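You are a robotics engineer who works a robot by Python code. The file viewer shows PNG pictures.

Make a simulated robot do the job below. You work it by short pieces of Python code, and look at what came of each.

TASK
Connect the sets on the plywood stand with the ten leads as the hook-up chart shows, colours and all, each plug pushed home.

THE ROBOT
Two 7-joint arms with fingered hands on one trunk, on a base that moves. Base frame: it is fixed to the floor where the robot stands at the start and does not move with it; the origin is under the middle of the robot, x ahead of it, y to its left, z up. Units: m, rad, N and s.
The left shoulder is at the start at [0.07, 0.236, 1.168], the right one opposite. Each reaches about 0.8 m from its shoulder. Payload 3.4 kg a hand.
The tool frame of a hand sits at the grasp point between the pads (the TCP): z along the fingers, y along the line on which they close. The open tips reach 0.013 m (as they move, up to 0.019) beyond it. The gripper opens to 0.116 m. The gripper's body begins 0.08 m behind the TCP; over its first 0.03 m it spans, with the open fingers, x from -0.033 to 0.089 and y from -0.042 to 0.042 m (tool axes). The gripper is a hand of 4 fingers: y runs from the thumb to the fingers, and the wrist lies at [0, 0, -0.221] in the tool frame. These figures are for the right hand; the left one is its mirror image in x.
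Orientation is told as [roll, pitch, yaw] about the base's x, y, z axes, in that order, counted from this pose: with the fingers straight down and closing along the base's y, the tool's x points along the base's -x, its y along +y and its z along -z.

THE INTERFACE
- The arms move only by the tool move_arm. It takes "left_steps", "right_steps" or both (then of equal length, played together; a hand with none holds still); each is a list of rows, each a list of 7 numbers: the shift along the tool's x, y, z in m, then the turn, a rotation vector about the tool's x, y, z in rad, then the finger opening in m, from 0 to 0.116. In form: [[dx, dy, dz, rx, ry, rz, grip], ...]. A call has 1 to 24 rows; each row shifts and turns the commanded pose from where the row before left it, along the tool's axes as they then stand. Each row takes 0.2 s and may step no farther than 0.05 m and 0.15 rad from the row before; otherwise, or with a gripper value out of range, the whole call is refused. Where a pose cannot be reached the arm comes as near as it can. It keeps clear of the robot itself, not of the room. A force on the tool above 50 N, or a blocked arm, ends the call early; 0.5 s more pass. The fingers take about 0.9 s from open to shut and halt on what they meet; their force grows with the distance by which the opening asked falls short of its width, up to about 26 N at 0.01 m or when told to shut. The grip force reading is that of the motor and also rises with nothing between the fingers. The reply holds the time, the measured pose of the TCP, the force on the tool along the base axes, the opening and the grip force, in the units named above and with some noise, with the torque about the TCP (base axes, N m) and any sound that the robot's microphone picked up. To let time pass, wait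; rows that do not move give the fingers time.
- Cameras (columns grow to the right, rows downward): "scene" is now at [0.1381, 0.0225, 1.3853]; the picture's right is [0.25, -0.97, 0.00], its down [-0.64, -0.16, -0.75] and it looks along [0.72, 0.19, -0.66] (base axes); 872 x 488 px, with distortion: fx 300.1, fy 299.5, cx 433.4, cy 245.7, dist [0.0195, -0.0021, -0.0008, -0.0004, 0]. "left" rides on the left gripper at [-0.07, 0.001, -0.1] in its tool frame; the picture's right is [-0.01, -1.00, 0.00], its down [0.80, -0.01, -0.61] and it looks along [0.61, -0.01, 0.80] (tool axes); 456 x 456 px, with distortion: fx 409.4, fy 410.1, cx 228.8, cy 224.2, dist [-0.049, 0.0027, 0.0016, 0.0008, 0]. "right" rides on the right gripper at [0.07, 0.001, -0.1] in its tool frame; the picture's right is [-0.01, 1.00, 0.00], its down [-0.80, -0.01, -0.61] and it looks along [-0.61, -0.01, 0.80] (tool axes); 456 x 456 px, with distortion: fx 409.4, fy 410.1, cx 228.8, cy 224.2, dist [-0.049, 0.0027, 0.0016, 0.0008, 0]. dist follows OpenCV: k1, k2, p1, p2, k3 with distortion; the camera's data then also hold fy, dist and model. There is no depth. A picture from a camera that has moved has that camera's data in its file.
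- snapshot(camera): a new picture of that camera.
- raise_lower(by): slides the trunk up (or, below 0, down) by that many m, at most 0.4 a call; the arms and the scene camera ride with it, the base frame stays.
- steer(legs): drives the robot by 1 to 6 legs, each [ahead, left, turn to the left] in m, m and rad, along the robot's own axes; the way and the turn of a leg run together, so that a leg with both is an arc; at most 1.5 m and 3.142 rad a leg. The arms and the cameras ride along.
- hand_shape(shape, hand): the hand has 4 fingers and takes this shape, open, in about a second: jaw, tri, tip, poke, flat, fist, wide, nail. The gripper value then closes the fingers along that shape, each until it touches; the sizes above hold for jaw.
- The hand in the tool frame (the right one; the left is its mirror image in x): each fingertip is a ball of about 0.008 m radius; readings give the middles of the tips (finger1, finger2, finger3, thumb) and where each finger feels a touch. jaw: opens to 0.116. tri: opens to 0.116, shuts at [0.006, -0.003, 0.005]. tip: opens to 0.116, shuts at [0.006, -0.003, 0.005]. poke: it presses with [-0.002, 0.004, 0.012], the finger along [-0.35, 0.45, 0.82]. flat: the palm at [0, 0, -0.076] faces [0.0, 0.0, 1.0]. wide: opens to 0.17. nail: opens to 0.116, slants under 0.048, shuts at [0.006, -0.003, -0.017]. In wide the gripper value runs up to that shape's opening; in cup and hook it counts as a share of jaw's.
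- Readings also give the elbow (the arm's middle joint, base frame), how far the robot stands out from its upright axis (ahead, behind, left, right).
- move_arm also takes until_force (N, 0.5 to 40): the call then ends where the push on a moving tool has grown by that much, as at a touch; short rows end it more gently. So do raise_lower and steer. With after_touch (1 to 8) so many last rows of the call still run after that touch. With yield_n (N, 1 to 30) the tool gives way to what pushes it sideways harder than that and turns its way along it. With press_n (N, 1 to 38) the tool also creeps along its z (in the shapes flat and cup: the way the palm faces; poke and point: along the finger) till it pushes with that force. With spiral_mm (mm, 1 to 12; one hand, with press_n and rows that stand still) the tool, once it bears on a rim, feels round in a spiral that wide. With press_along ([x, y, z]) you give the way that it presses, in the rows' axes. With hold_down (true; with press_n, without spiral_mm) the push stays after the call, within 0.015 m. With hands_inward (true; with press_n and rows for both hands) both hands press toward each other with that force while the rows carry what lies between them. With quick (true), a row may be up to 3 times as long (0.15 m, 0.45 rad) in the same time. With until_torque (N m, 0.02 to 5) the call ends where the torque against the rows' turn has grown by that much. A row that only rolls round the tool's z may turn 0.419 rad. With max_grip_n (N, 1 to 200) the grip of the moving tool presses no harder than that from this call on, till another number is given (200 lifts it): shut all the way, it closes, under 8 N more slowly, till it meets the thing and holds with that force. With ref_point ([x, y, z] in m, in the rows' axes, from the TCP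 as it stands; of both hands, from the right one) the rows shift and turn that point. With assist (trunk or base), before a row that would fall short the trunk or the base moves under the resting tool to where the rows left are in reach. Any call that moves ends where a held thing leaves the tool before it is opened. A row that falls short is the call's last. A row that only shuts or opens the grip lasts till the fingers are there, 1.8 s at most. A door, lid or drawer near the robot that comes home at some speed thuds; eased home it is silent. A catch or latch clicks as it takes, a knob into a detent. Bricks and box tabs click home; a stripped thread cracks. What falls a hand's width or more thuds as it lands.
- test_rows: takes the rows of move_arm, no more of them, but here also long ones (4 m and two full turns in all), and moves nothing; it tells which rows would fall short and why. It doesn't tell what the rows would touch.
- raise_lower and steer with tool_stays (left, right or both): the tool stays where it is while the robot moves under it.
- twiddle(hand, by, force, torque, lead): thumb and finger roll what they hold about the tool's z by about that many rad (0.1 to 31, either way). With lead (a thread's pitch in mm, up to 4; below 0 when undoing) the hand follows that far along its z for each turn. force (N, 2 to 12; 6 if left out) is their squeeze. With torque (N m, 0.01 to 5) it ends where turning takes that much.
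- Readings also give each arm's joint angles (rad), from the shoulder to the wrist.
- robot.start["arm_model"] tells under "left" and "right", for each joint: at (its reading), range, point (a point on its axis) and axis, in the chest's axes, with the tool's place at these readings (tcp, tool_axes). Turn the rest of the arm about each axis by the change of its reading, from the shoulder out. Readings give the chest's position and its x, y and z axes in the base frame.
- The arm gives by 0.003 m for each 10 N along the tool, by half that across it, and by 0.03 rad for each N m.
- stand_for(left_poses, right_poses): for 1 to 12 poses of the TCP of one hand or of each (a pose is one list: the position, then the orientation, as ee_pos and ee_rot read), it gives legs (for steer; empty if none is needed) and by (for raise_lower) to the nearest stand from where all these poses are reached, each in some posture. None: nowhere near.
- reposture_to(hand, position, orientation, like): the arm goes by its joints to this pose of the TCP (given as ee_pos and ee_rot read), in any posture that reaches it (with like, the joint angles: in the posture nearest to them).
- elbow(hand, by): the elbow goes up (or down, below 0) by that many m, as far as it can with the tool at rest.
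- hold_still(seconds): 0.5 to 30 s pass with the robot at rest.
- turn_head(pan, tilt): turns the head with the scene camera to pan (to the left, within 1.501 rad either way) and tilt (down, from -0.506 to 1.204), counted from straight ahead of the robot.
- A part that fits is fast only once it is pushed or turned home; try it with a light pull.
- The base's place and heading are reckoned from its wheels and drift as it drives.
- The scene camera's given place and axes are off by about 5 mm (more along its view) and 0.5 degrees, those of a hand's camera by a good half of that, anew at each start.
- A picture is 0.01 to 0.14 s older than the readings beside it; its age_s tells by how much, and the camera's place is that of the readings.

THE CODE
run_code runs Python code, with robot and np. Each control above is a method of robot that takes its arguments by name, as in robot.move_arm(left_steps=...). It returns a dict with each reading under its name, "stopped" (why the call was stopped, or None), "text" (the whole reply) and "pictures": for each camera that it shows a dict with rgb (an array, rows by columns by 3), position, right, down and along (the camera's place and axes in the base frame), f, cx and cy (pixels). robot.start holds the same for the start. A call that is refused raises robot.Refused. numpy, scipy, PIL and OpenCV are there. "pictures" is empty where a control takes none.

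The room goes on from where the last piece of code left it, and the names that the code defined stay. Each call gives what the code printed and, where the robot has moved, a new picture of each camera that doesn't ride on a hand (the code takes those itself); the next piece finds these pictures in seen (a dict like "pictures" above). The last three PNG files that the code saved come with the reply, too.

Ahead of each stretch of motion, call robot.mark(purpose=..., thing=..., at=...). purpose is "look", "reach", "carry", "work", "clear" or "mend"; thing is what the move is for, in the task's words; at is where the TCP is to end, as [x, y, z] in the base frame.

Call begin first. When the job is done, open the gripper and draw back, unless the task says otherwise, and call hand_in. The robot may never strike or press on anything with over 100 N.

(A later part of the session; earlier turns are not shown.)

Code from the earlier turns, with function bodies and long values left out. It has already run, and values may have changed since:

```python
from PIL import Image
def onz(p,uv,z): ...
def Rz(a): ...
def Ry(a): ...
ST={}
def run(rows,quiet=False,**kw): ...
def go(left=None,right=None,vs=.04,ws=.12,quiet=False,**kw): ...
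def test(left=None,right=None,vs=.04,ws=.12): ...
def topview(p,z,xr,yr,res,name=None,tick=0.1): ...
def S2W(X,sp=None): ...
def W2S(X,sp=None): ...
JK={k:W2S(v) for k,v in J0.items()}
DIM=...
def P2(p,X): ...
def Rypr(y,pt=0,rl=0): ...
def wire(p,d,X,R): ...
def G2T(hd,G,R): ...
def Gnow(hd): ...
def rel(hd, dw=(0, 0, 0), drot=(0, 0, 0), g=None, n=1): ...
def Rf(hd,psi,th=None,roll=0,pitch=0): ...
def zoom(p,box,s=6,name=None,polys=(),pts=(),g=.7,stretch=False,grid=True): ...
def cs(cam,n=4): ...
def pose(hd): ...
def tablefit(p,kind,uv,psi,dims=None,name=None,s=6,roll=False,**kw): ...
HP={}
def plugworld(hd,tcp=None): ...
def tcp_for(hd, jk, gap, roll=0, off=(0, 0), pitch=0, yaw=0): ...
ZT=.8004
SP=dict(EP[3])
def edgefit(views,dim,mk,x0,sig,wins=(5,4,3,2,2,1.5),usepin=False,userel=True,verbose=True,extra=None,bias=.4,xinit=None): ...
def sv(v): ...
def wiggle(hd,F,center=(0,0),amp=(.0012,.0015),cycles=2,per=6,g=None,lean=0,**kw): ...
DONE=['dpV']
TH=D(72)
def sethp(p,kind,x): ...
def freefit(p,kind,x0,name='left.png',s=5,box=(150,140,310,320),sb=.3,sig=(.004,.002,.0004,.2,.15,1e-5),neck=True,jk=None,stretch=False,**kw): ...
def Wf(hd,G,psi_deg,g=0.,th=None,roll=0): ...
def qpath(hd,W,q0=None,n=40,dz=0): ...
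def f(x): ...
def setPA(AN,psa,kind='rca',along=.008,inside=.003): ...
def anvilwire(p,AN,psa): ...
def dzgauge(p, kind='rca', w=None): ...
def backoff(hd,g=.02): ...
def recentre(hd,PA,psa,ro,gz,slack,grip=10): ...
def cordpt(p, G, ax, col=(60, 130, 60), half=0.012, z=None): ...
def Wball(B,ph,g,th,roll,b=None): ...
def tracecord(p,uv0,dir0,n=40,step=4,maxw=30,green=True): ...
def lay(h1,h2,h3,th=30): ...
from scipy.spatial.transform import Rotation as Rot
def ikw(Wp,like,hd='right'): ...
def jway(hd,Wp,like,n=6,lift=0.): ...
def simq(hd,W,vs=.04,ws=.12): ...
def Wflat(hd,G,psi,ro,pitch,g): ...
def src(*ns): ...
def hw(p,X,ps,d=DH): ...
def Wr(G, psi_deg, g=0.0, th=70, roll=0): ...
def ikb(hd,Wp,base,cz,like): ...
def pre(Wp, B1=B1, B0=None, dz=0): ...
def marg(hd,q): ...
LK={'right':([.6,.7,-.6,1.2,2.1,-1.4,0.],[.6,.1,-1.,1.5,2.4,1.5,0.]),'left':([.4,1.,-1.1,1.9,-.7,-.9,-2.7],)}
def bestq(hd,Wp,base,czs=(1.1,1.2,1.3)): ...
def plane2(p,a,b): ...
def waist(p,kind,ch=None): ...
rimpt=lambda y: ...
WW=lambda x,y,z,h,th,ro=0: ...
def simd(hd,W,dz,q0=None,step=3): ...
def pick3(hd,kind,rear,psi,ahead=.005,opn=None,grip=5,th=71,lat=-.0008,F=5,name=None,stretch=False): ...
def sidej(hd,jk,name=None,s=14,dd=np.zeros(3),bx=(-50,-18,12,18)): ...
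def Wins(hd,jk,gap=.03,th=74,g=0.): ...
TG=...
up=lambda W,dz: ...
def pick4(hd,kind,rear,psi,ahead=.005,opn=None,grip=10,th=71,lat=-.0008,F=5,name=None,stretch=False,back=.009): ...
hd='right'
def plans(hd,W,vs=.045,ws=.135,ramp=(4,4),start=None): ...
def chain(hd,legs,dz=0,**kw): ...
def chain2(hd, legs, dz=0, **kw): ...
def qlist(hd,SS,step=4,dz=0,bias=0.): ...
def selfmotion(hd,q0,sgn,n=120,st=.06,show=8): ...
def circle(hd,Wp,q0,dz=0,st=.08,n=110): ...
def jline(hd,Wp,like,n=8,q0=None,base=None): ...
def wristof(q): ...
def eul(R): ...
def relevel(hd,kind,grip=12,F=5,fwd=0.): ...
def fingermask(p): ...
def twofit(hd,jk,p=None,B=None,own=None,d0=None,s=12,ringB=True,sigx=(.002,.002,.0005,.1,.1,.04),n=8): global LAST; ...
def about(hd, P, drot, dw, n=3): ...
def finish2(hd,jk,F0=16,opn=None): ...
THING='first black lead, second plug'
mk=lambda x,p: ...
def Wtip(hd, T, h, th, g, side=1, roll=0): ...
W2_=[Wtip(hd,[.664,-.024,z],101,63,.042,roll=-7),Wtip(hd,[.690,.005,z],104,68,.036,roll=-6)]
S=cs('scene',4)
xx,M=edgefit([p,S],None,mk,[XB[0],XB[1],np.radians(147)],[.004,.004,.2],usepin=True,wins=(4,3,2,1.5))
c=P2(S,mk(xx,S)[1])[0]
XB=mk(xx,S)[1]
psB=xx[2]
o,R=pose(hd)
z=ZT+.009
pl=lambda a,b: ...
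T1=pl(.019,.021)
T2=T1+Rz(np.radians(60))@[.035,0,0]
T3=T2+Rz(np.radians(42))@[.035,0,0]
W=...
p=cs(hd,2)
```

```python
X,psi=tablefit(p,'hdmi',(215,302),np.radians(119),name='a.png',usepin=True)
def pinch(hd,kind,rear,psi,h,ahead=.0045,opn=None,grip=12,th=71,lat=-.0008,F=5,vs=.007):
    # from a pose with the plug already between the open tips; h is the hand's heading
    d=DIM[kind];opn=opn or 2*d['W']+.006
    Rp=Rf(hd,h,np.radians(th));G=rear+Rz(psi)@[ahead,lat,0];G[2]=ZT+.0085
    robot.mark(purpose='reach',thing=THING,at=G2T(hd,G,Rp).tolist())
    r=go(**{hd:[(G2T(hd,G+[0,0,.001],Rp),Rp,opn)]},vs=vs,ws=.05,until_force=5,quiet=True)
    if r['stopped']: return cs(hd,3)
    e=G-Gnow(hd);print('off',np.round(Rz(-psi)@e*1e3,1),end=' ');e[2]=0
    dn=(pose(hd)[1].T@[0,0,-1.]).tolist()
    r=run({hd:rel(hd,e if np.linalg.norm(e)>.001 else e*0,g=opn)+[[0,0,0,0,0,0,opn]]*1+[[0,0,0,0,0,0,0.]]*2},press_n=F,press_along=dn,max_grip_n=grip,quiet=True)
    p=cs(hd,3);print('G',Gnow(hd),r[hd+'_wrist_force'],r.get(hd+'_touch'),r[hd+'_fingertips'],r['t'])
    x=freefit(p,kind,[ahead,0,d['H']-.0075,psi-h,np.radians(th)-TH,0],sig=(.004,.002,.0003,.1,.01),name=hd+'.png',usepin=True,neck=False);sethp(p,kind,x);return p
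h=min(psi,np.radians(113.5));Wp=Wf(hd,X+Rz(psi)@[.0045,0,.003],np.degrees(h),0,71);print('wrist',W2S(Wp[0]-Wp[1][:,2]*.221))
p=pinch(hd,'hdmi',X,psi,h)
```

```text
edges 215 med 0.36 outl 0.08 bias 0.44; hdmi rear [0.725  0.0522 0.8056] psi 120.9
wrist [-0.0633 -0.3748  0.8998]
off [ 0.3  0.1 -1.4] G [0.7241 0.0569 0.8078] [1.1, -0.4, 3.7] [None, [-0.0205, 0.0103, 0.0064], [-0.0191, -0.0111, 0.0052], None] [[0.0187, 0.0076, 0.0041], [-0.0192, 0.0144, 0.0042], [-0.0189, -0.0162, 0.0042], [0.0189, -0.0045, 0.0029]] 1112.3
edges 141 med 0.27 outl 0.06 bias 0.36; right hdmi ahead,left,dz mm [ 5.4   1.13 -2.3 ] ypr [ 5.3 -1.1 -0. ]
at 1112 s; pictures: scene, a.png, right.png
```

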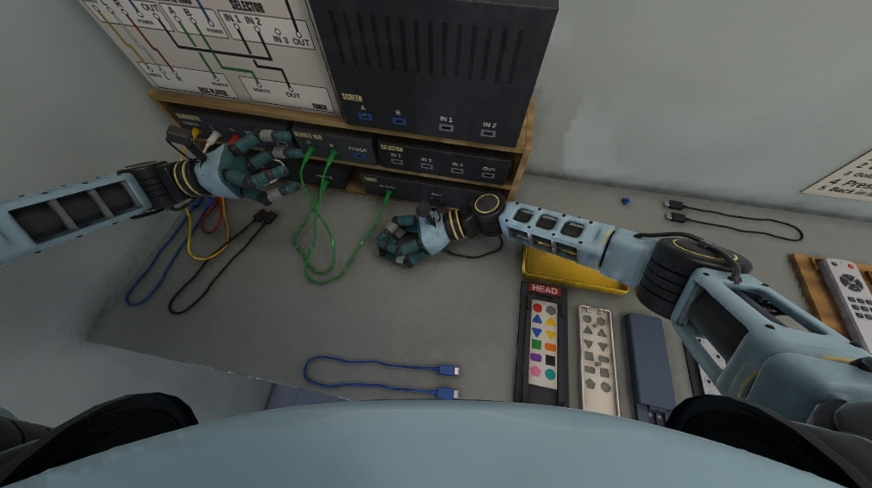

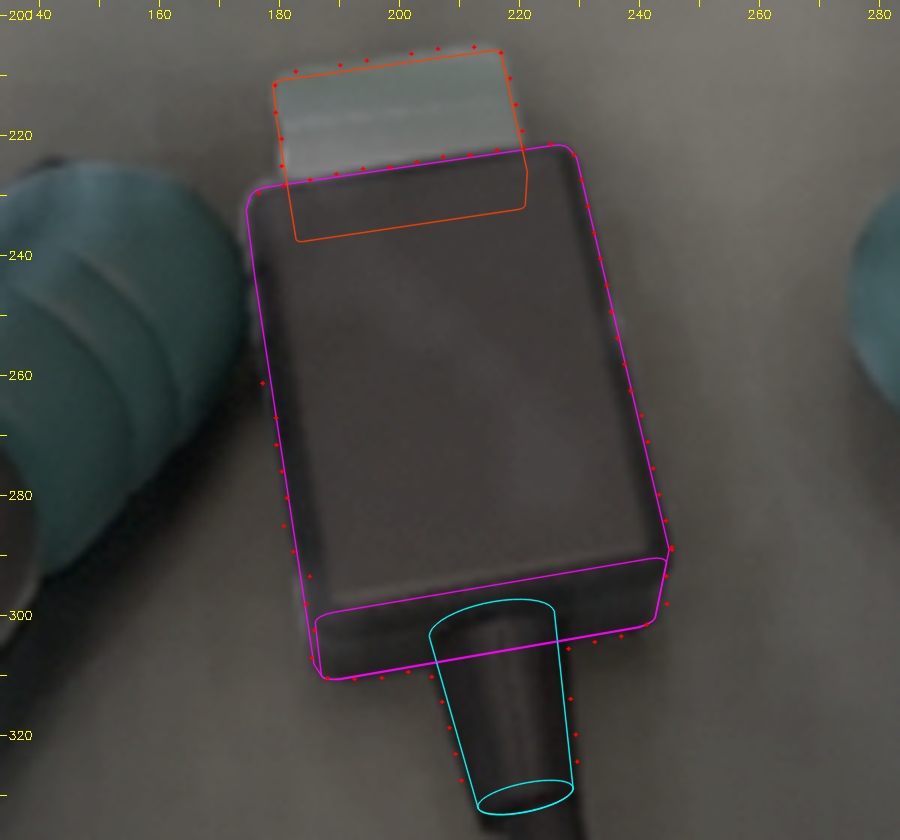

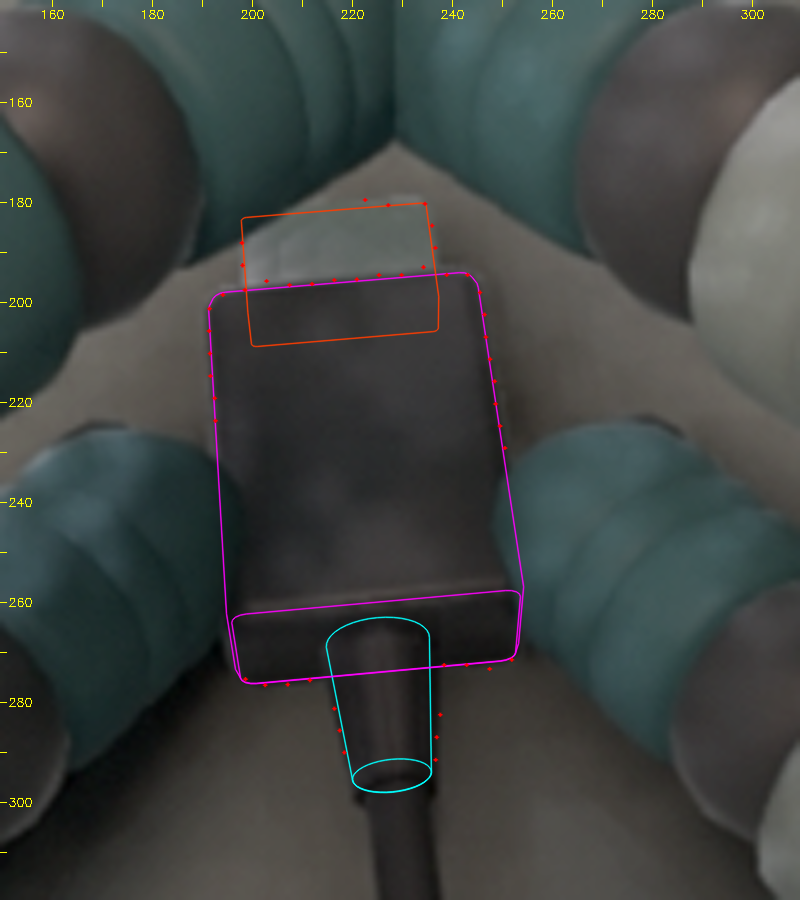

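```python
jk='selIN1'
Pt=tcp_for(hd,jk,.005,off=(.002,.009),pitch=np.radians(3));o,R=pose(hd)
W=[(o+[-.004,0,.025],R,0.),WW(.745,.055,.895,65,72),WW(.78,.058,.94,18,71),(Pt[0],Pt[1],0.)]
r=test(right=W);qpath(hd,W)
```

```text
19 rows: every row is in reach
right fingertips at the last pose, as now bent (base frame): [[0.831, 0.058, 0.983], [0.817, 0.049, 0.948], [0.817, 0.08, 0.948], [0.83, 0.069, 0.983]]
[0.72 0.06 0.83] [ 0.86  0.42 -1.46  1.3   2.43 -0.71 -0.14] 0.0000 [ 0.69 -0.39  1.01]
[0.73 0.06 0.89] [ 1.04  0.62 -1.67  1.77  2.32 -0.12  0.26] 0.0000 [ 0.71 -0.44  1.06]
[0.74 0.06 0.91] [ 1.36  0.51 -2.05  2.01  2.68  0.69  0.3 ] 0.0000 [ 0.74 -0.4   1.12]
[0.76 0.06 0.94] [ 0.99  0.37 -1.67  2.03  2.85  1.26 -0.08] 0.0000 [ 0.7  -0.37  1.03]
[0.79 0.06 0.96] [ 0.94  0.05 -1.56  1.77  2.84  1.72 -0.06] 0.0000 [ 0.68 -0.29  1.02]
[0.82 0.07 0.97] [ 0.95 -0.17 -1.43  1.43  2.86  1.84 -0.04] 0.0000 [ 0.66 -0.23  1.03]
at 1112 s; pictures: scene
```

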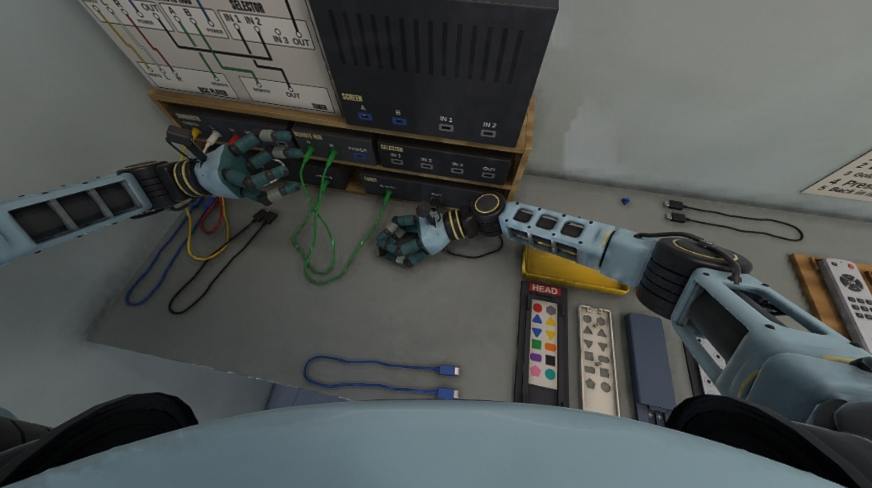

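```python
robot.mark(purpose='carry',thing=THING,at=Pt[0].tolist())
r=go(right=W,vs=.028,ws=.13,max_grip_n=22)
p=cs(hd,2);B=cs('left',4)
x=freefit(p,'hdmi',HP[hd]['f'],sig=(.003,.002,.0005,.1,.1,.005),name=None,usepin=True,neck=False);sethp(p,'hdmi',x)
e,a,dl=twofit(hd,jk,p,B,d0=(-.001,-.002,.0),sigx=(.002,.002,.0005,.1,.1,.005))
```

```text
t=1116.6 stopped=None
 l p=[0.7394, 0.2118, 1.0048] e=[-3.078, -1.478, 1.937] F=[0.0, 0.3, -0.9] gap=0.0591 gf=0.0 elb=[0.3876, 0.3604, 1.1451] q=[1.35, 1.2, -1.9, 1.4, -2.86, -1.32, -0.59]
 r p=[0.8198, 0.0667, 0.9664] e=[0.032, 1.18, -3.125] F=[0.3, -1.3, 0.4] gap=0.0049 gf=21.5 elb=[0.6244, -0.2322, 0.9919] q=[0.72, -0.21, -1.24, 1.45, 2.56, 1.76, -0.23]
  >> right_touch: [-, [-0.0193, 0.0085, 0.0041], [-0.019, -0.0108, 0.0033], -] | right joints allow a turn about the tool's z of: [0.175, -2.967]
edges 134 med 0.24 outl 0.01 bias 0.55; right hdmi ahead,left,dz mm [ 4.84  1.42 -2.13] ypr [ 1.1 -9.4 -0. ]
edges 166 med 0.33 outl 0.09 bias 0.39; nB 45 ringB [ 0.6153 -0.7318] ring own [-5.1294  0.1747] 
 in hand [ 5.    1.39 -2.05] [  1.1 -10.5   0. ] delta [ 0.05 -2.05 -0.35] 
 TIP-JACK (in,left,up) [-5.47 -1.91 10.57] ypr [-4.1 -6.3 -0.7]
at 1117 s; pictures: scene, left.png, right.png
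```

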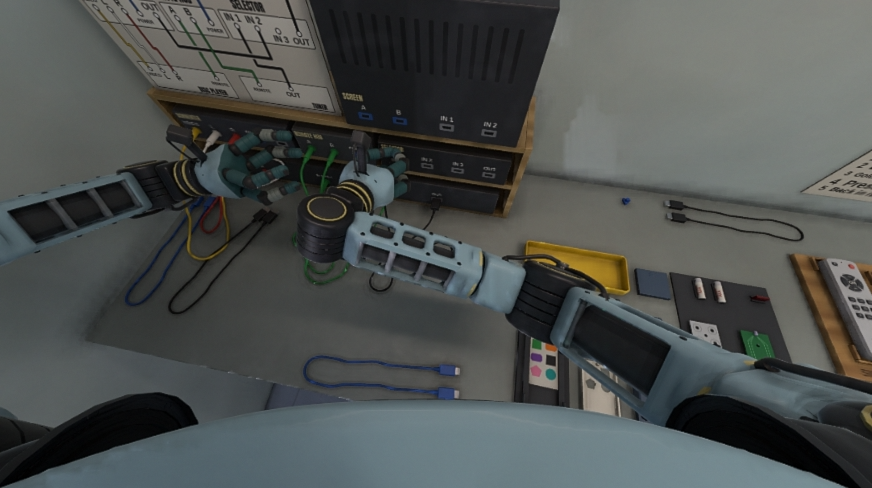

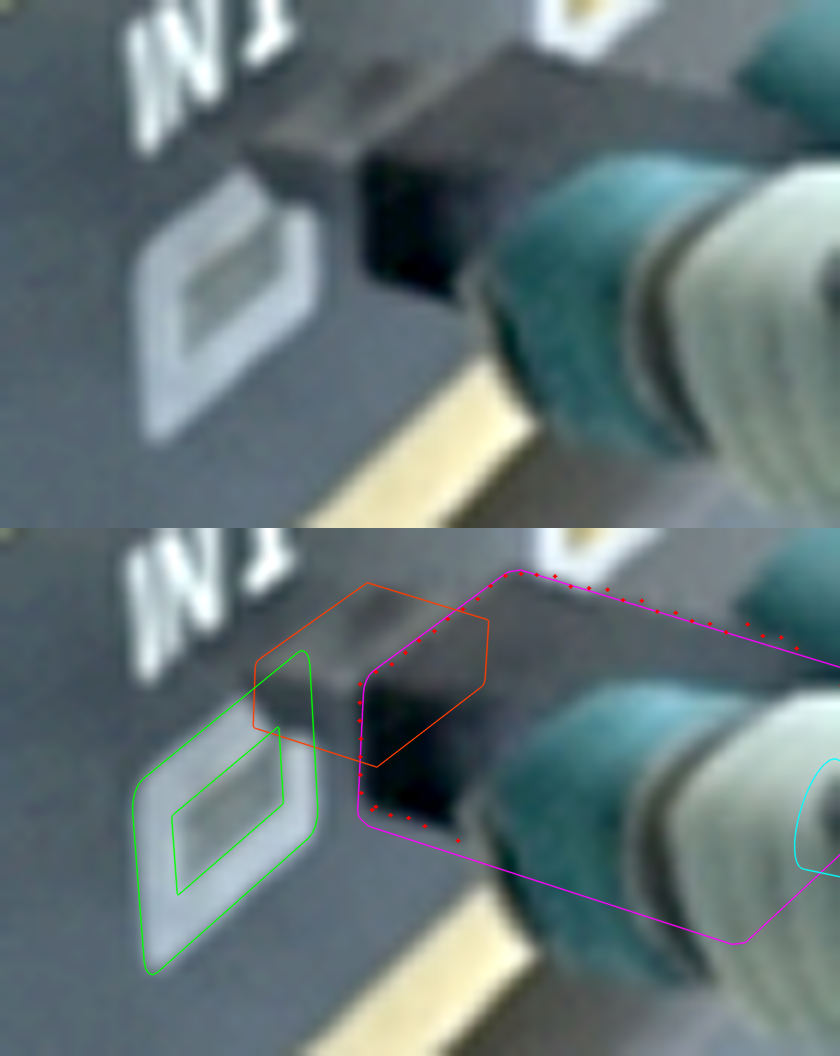

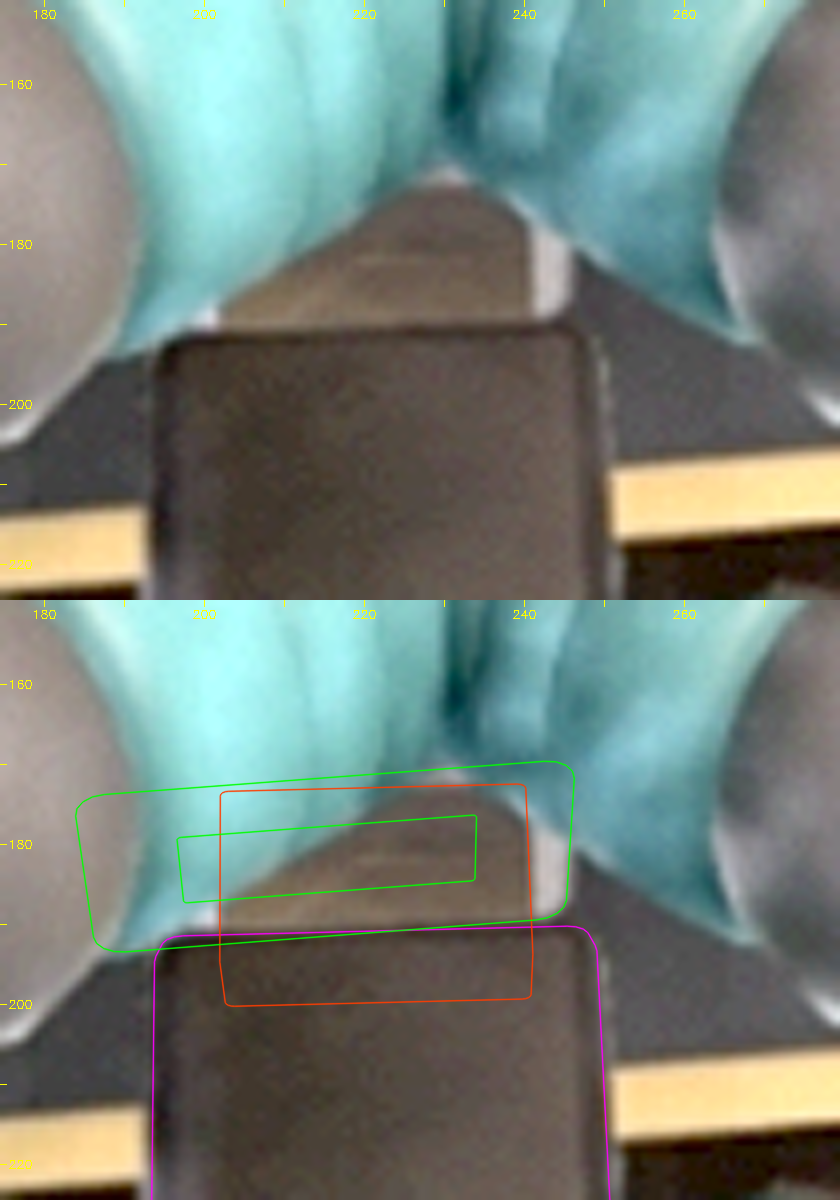

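```python
def align(hd,e,a,gap=.0015,pitch=-1.5,up=0.,n=4,F=2.5):
    tip=plugworld(hd)[2];Rd=Rz(0)@Ry(np.radians(pitch))@Rypr(*a).T;w=Rot.from_matrix(Rd).as_rotvec()
    rows=about(hd,tip,w,[-gap-e[0],-e[1],up-e[2]],n=n)
    r=run({hd:rows},until_force=F,quiet=True);print(r['t'],r[hd+'_wrist_force'],[k for k in r if 'reach' in k]);return r
e[2]+=.0003
r=align(hd,e,a,gap=.0018)
e,a,dl=twofit(hd,jk,own=(-5.1,np.nan),d0=dl,sigx=(.002,.002,.0005,.1,.1,.005),n=4)
```

```text
1118.8 [-0.8, 0.7, -0.1] []
edges 157 med 0.24 outl 0.07 bias 0.51; nB 33 ringB [ 0.6467 -0.935 ] ring own [-5.1  nan] 
 in hand [ 4.92  1.4  -2.06] [  0.8 -10.2   0. ] delta [-2.21 -1.81 -0.78] 
 TIP-JACK (in,left,up) [-2.95 -0.04 -0.34] ypr [-0.4 -1.3  0.3]
at 1119 s; pictures: scene, left.png, right.png
```

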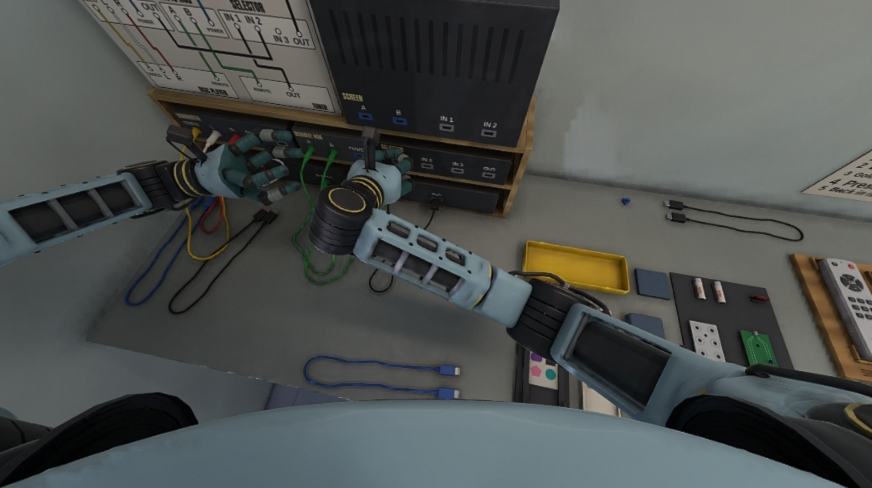

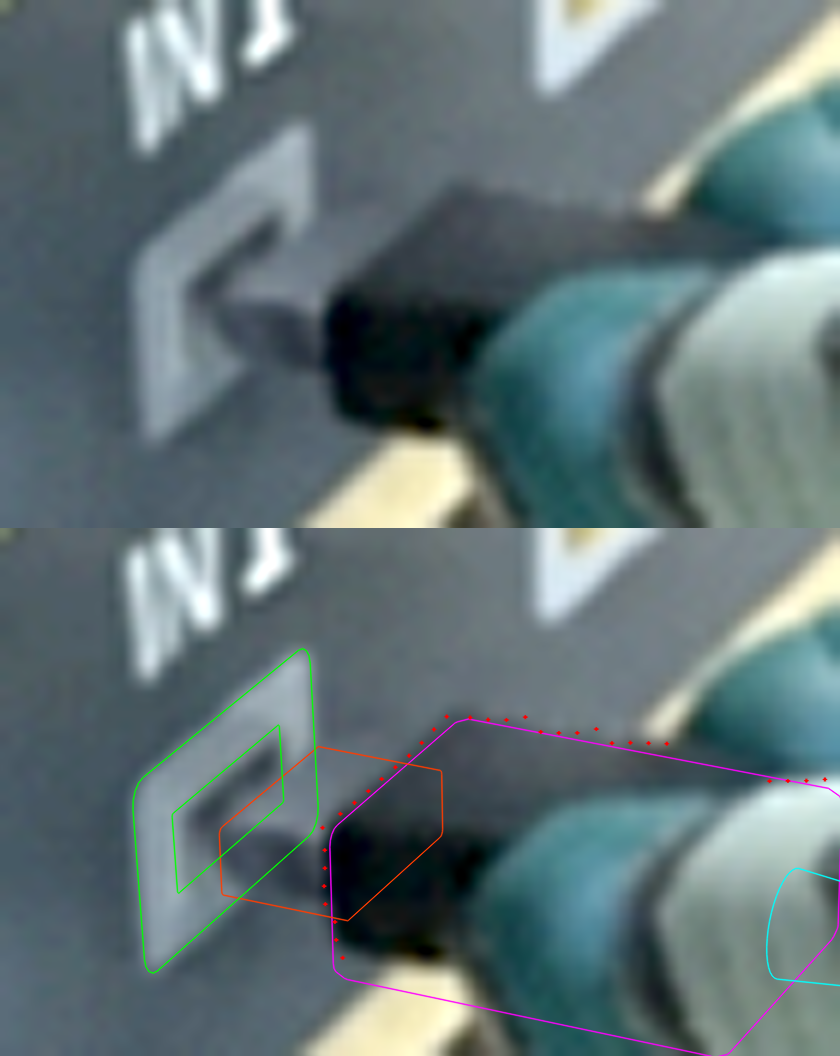

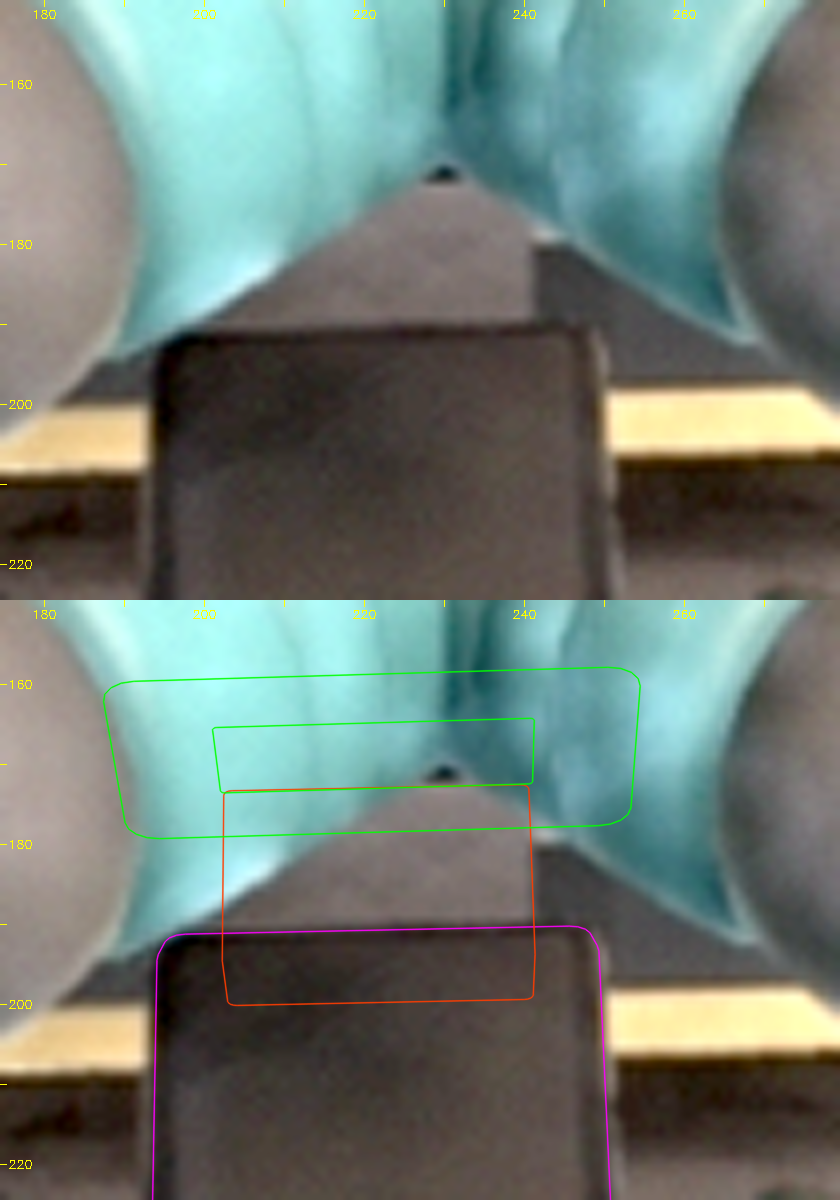

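```python
def quick(hd,jk,s=12,n=4):
    oc='right' if hd=='left' else 'left';p=cs(hd,3);B=cs(oc,n);c=P2(B,S2W(JK[jk]))[0]
    box=(c[0]-18,c[1]-22,c[0]+52,c[1]+22) if oc=='left' else (c[0]-52,c[1]-22,c[0]+18,c[1]+22)
    a=zoom(B,box,s,None,grid=False,stretch=99.7);b=zoom(p,(175,150,280,240),8,None,stretch=99);w=min(a.shape[1],b.shape[1])
    Image.fromarray(np.vstack([a[:,:w],b[:,:w]])).save('a.png');return p,B
def push(hd,F,center=(0,0),amp=(.0005,.0005),lean=0,per=6,cycles=1,**kw):
    G0=W2S(Gnow(hd));r=wiggle(hd,F,center=center,amp=amp,cycles=cycles,per=per,lean=np.radians(lean),quiet=True,**kw)
    print(r['t'],'F',np.round(Rz(-SP['yaw'])@r[hd+'_wrist_force'],1),'dG',np.round((W2S(Gnow(hd))-G0)*1e3,1),r.get('heard'),r.get(hd+'_touch'),[ (k,r[k]) for k in r if 'reach' in k]);return r
robot.mark(purpose='work',thing=THING,at=(pose(hd)[0]+sv([.011,0,0])).tolist())
r=run({hd:rel(hd,sv([.0017,0,0]))},quiet=True)
r=push(hd,3.5,amp=(.0008,.0008),per=8)
p,B=quick(hd,jk)
```

```text
1121.8 F [-2.2  0.6  0.7] dG [ 3.3 -1.   1.6] None [None, [-0.02, 0.0092, 0.0027], [-0.0191, -0.0115, 0.0031], None] []
at 1122 s; pictures: scene, a.png
```

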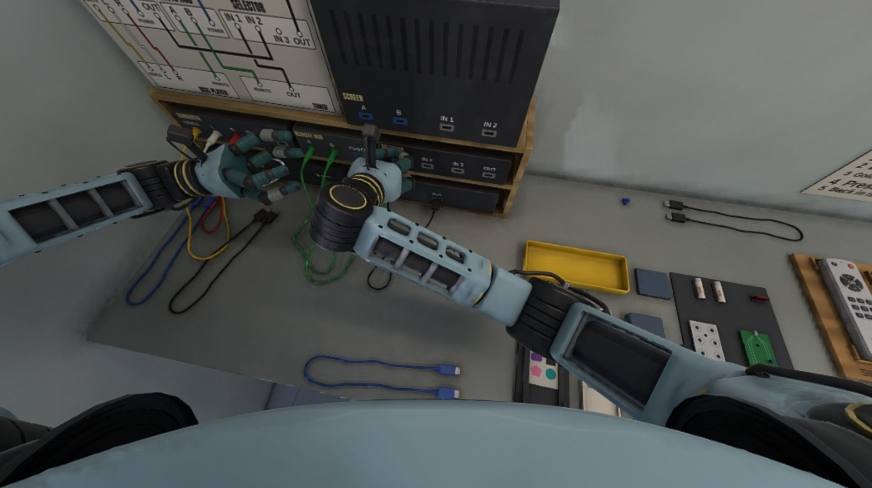

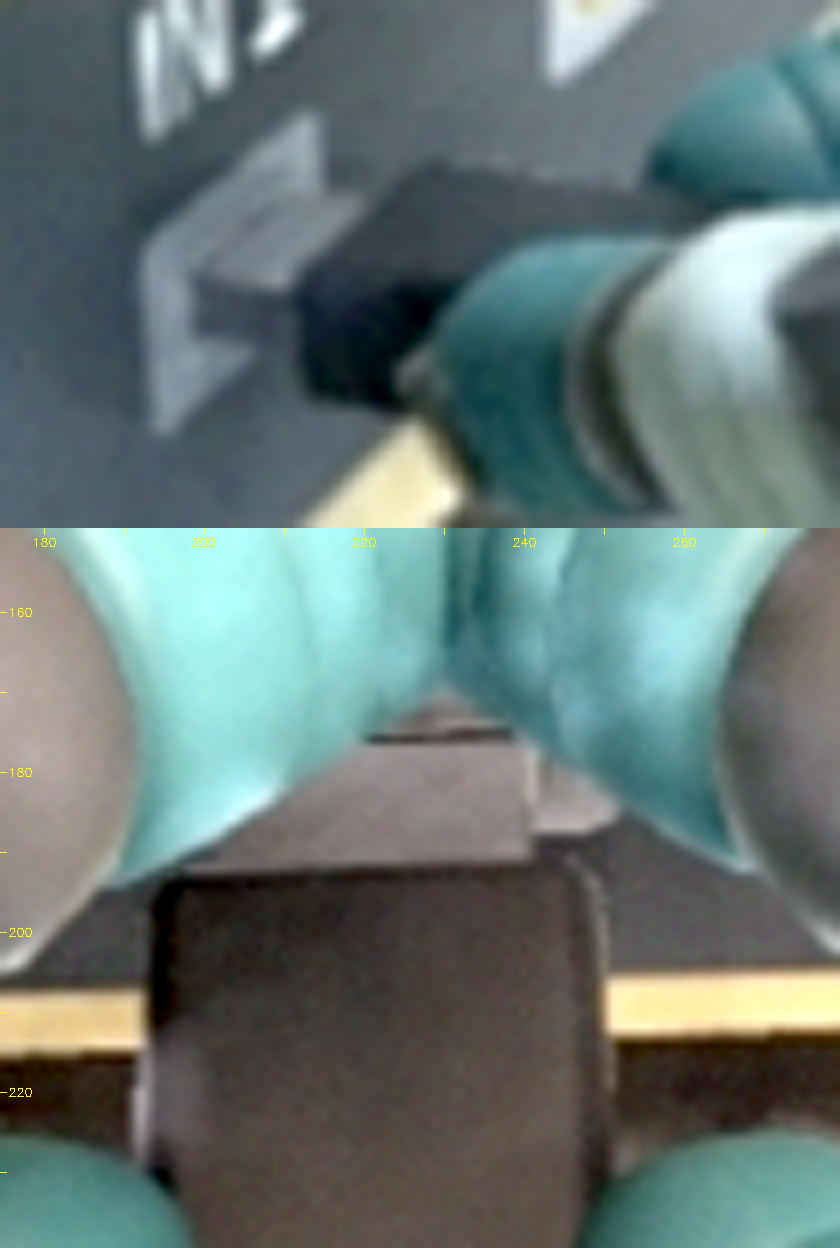

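```python
r=push(hd,8,center=(0,-.001))
r=push(hd,11,lean=10)
p,B=quick(hd,jk)
```

```text
1123.5 F [-7.   1.7 -0.2] dG [ 1.2  0.6 -0.8] None [None, [-0.0184, 0.0094, 0.0031], [-0.0191, -0.0108, 0.0039], None] []
1125.0 F [-12.2  -0.   -1.3] dG [2.7 0.1 1.3] None [None, [-0.0192, 0.0086, 0.0029], [-0.0195, -0.0109, 0.0039], None] []
at 1125 s; pictures: scene, a.png
```

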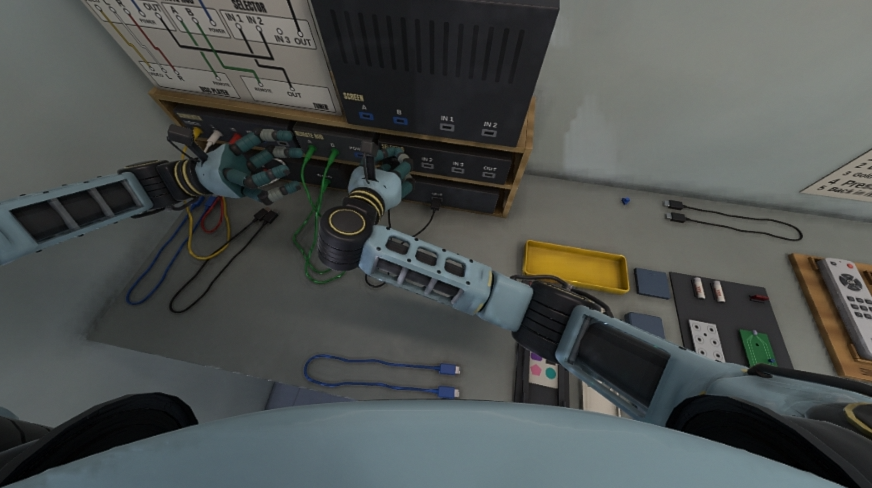

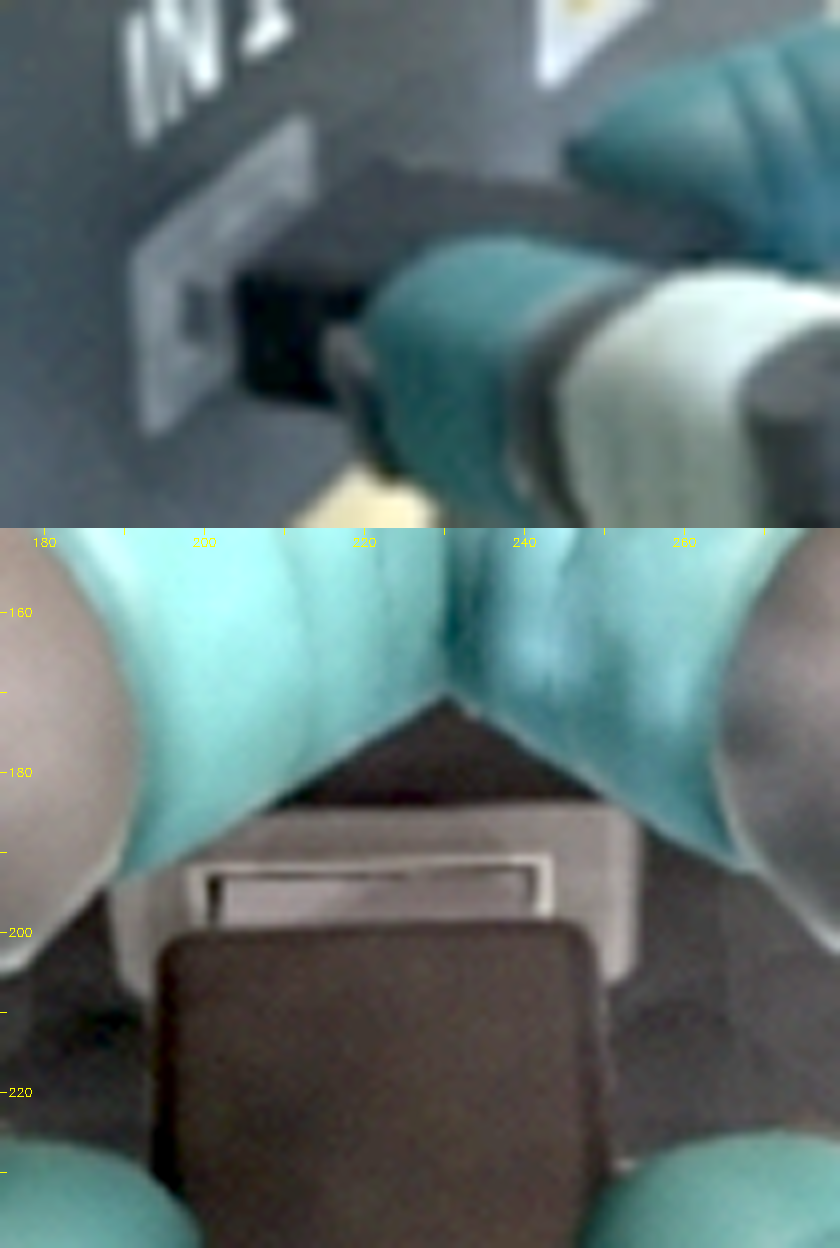

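```python
r=push(hd,17,lean=6,center=(0,-.0005),amp=(.0006,.0007),max_grip_n=200)
p,B=quick(hd,jk)
```

```text
1126.6 F [-15.5  -1.1  -2.9] dG [ 5.4  1.2 -1. ] snap [None, [-0.0197, 0.0095, 0.0028], [-0.0192, -0.0106, 0.0033], None] []
at 1127 s; pictures: scene, a.png
```

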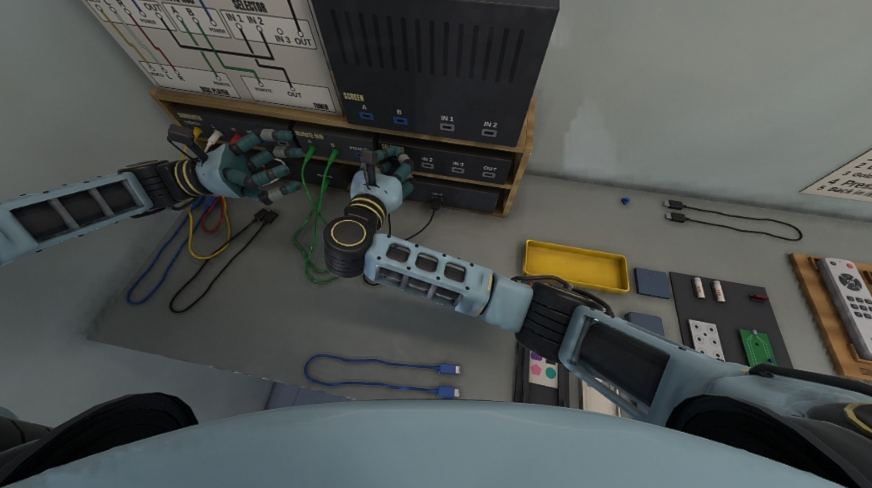

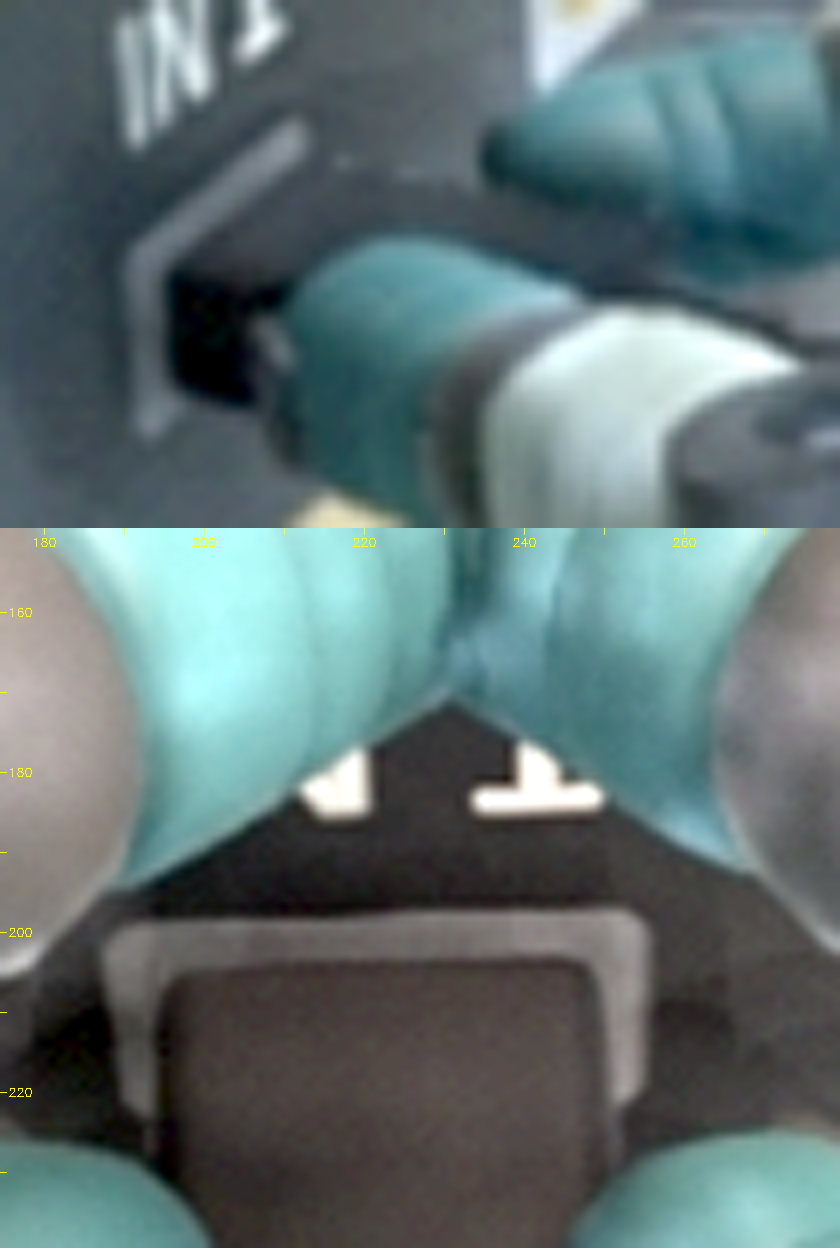

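```python
p=finish2(hd,jk,17)
DONE.append(jk);HP.pop(hd)
S=cs('scene',8);topview(S,ZT+.004,(.40,1.10),(-.95,.60),.0012,'a.png')
```

```text
pull (in,left,up) N [0.7 1.1 0.8] None
pull (in,left,up) N [ 3.9  0.9 -0.2] None
None 1130.1
at 1130 s; pictures: scene, right.png, a.png
```

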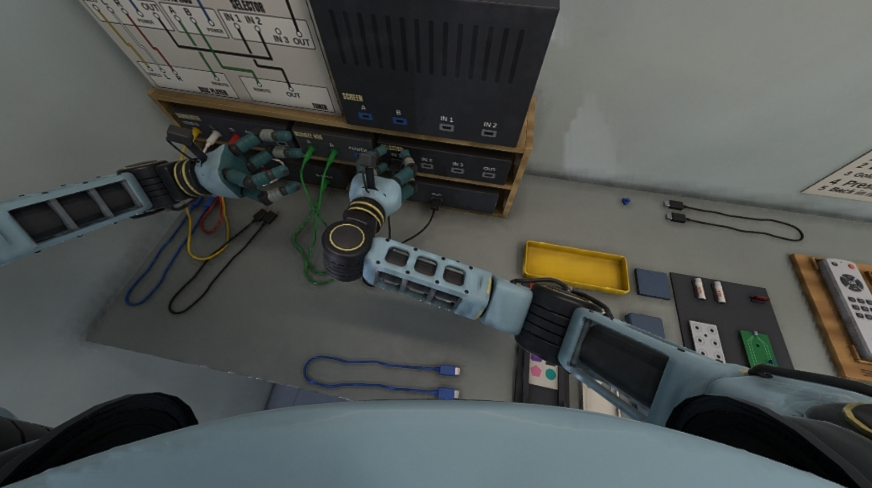

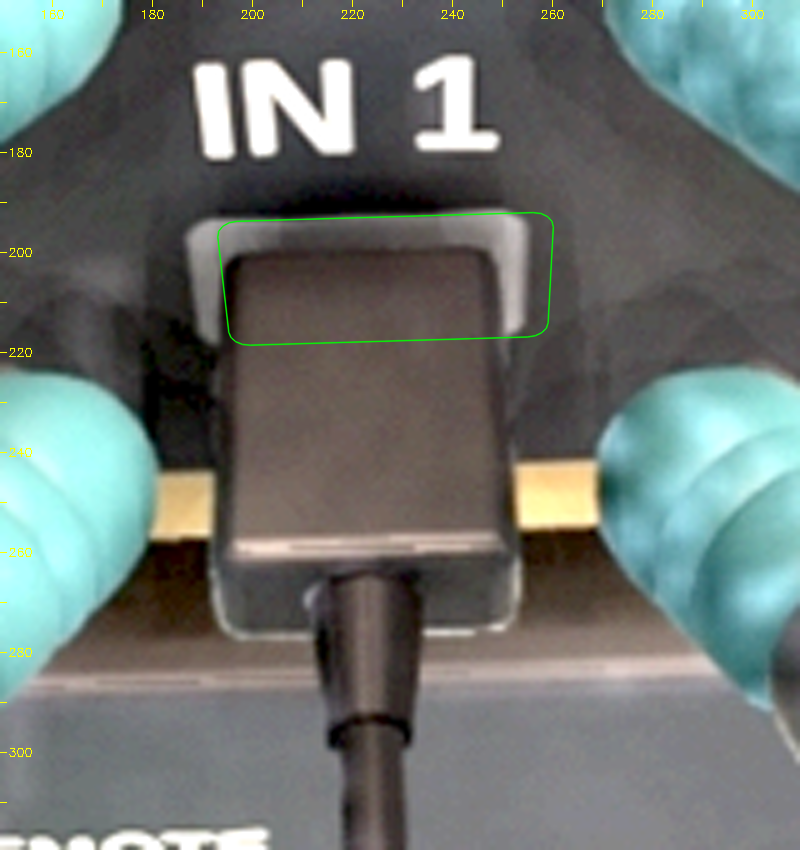

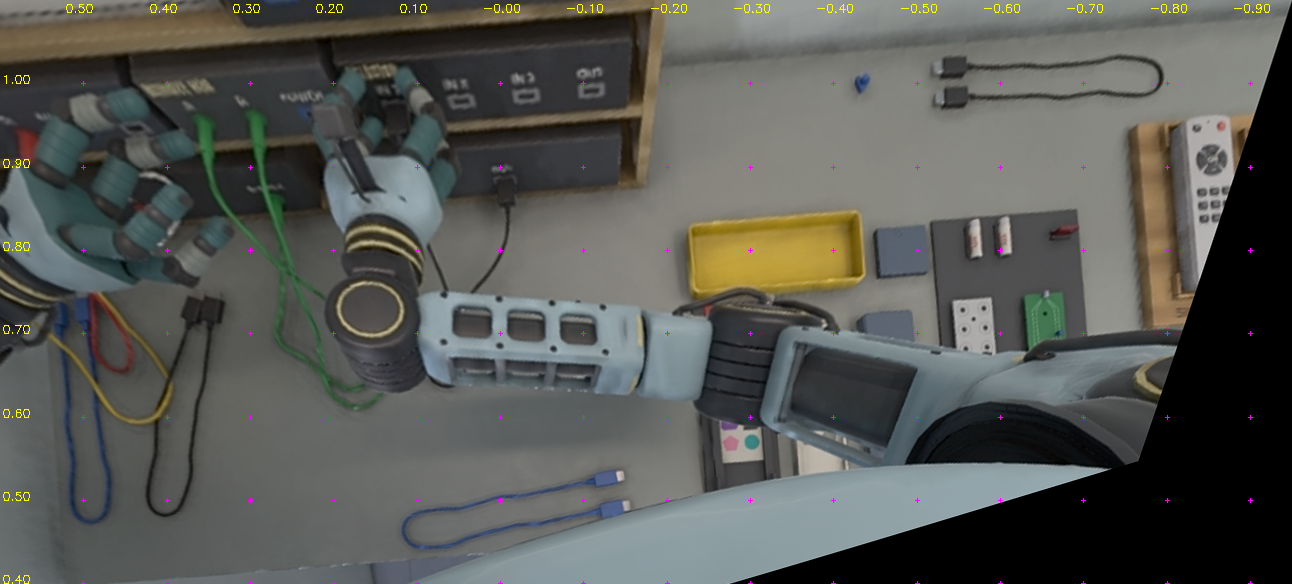

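```python
LK['left']=([.4,1.0,-1.1,1.9,-.7,-.9,-2.7],[.4,.5,-1.2,1.6,2.2,1.4,0.],[1.0,1.0,-1.7,1.5,.6,1.3,1.8])
LK['right']=([.4,.3,-1.2,1.7,2.3,1.4,0.],[.9,.95,-2.1,1.3,.8,1.25,1.8],[.4,1.0,-1.1,1.9,-.7,-.9,-2.7])
T2={'R:R1':('right',TG['R1']),'R:selOUT':('right',Wins('right','selOUT',th=68)),'R:scrIN2':('right',Wins('right','scrIN2',th=68)),'R:selIN2':('right',Wins('right','selIN2',th=68)),
    'L:pB':('left',Wf('left',[.68,-.15,ZT+.0085],-90,0,71)),'L:scrIN2':('left',Wins('left','scrIN2',th=68)),'L:selOUT':('left',Wins('left','selOUT',th=68)),'L:selIN2':('left',Wins('left','selIN2',th=68)),'R:p-20':('right',Wf('right',[.77,-.1,ZT+.0085],-20,0,71))}
print(list(T2))
for base in [(.42,-.25,.45),(.42,-.3,.3),(.40,-.38,.4),(.36,-.40,.45),(.40,-.36,.15),(.34,-.45,.35),(.30,-.45,.5),(.25,-.25,.2),(.22,-.2,.1)]:
    out=[bestq(h_,W,base,(1.1,1.2,1.3,1.4)) for h_,W in T2.values()]
    print(base,' '.join('%5.2f@%.1f'%(o[0],o[1]) for o in out))
```

```text
['R:R1', 'R:selOUT', 'R:scrIN2', 'R:selIN2', 'L:pB', 'L:scrIN2', 'L:selOUT', 'L:selIN2', 'R:p-20']
(0.42, -0.25, 0.45)  0.37@1.1  0.50@1.4  0.34@1.4  0.25@1.3  0.52@1.1  0.37@1.4  0.61@1.4  0.61@1.4  0.01@1.2
(0.42, -0.3, 0.3)  0.46@1.1  0.35@1.3  0.32@1.4 -0.12@1.2  0.45@1.1  0.38@1.4  0.62@1.4  0.68@1.4 -0.18@1.1
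(0.4, -0.38, 0.4)  0.43@1.1  0.21@1.2  0.15@1.3 -0.43@1.1  0.41@1.1  0.25@1.4  0.58@1.4  0.74@1.4 -0.55@1.1
(0.36, -0.4, 0.45)  0.42@1.1  0.19@1.2  0.18@1.3 -0.39@1.1  0.43@1.2  0.14@1.4  0.53@1.4  0.76@1.4 -0.47@1.1
(0.4, -0.36, 0.15)  0.30@1.1  0.02@1.2 -0.04@1.3 -0.90@1.1  0.44@1.2  0.38@1.4  0.62@1.4  0.76@1.4 -1.13@1.1
(0.34, -0.45, 0.35)  0.26@1.1 -0.07@1.1 -0.19@1.2 -1.03@1.1  0.42@1.1  0.20@1.4  0.57@1.4  0.93@1.4 -1.05@1.1
(0.3, -0.45, 0.5)  0.26@1.1  0.12@1.2  0.08@1.2 -0.63@1.1  0.41@1.1  0.38@1.1  0.62@1.4  0.82@1.3 -0.67@1.1
(0.25, -0.25, 0.2) -1.40@1.1  0.35@1.3  0.35@1.4  0.01@1.2  0.43@1.1  0.19@1.4  0.49@1.4  0.47@1.4  0.08@1.1
(0.22, -0.2, 0.1) -1.99@1.1  0.30@1.3  0.32@1.4  0.04@1.2  0.43@1.1  0.22@1.4  0.47@1.4  0.45@1.4  0.16@1.1
at 1130 s; pictures: none, as the robot has not moved
```

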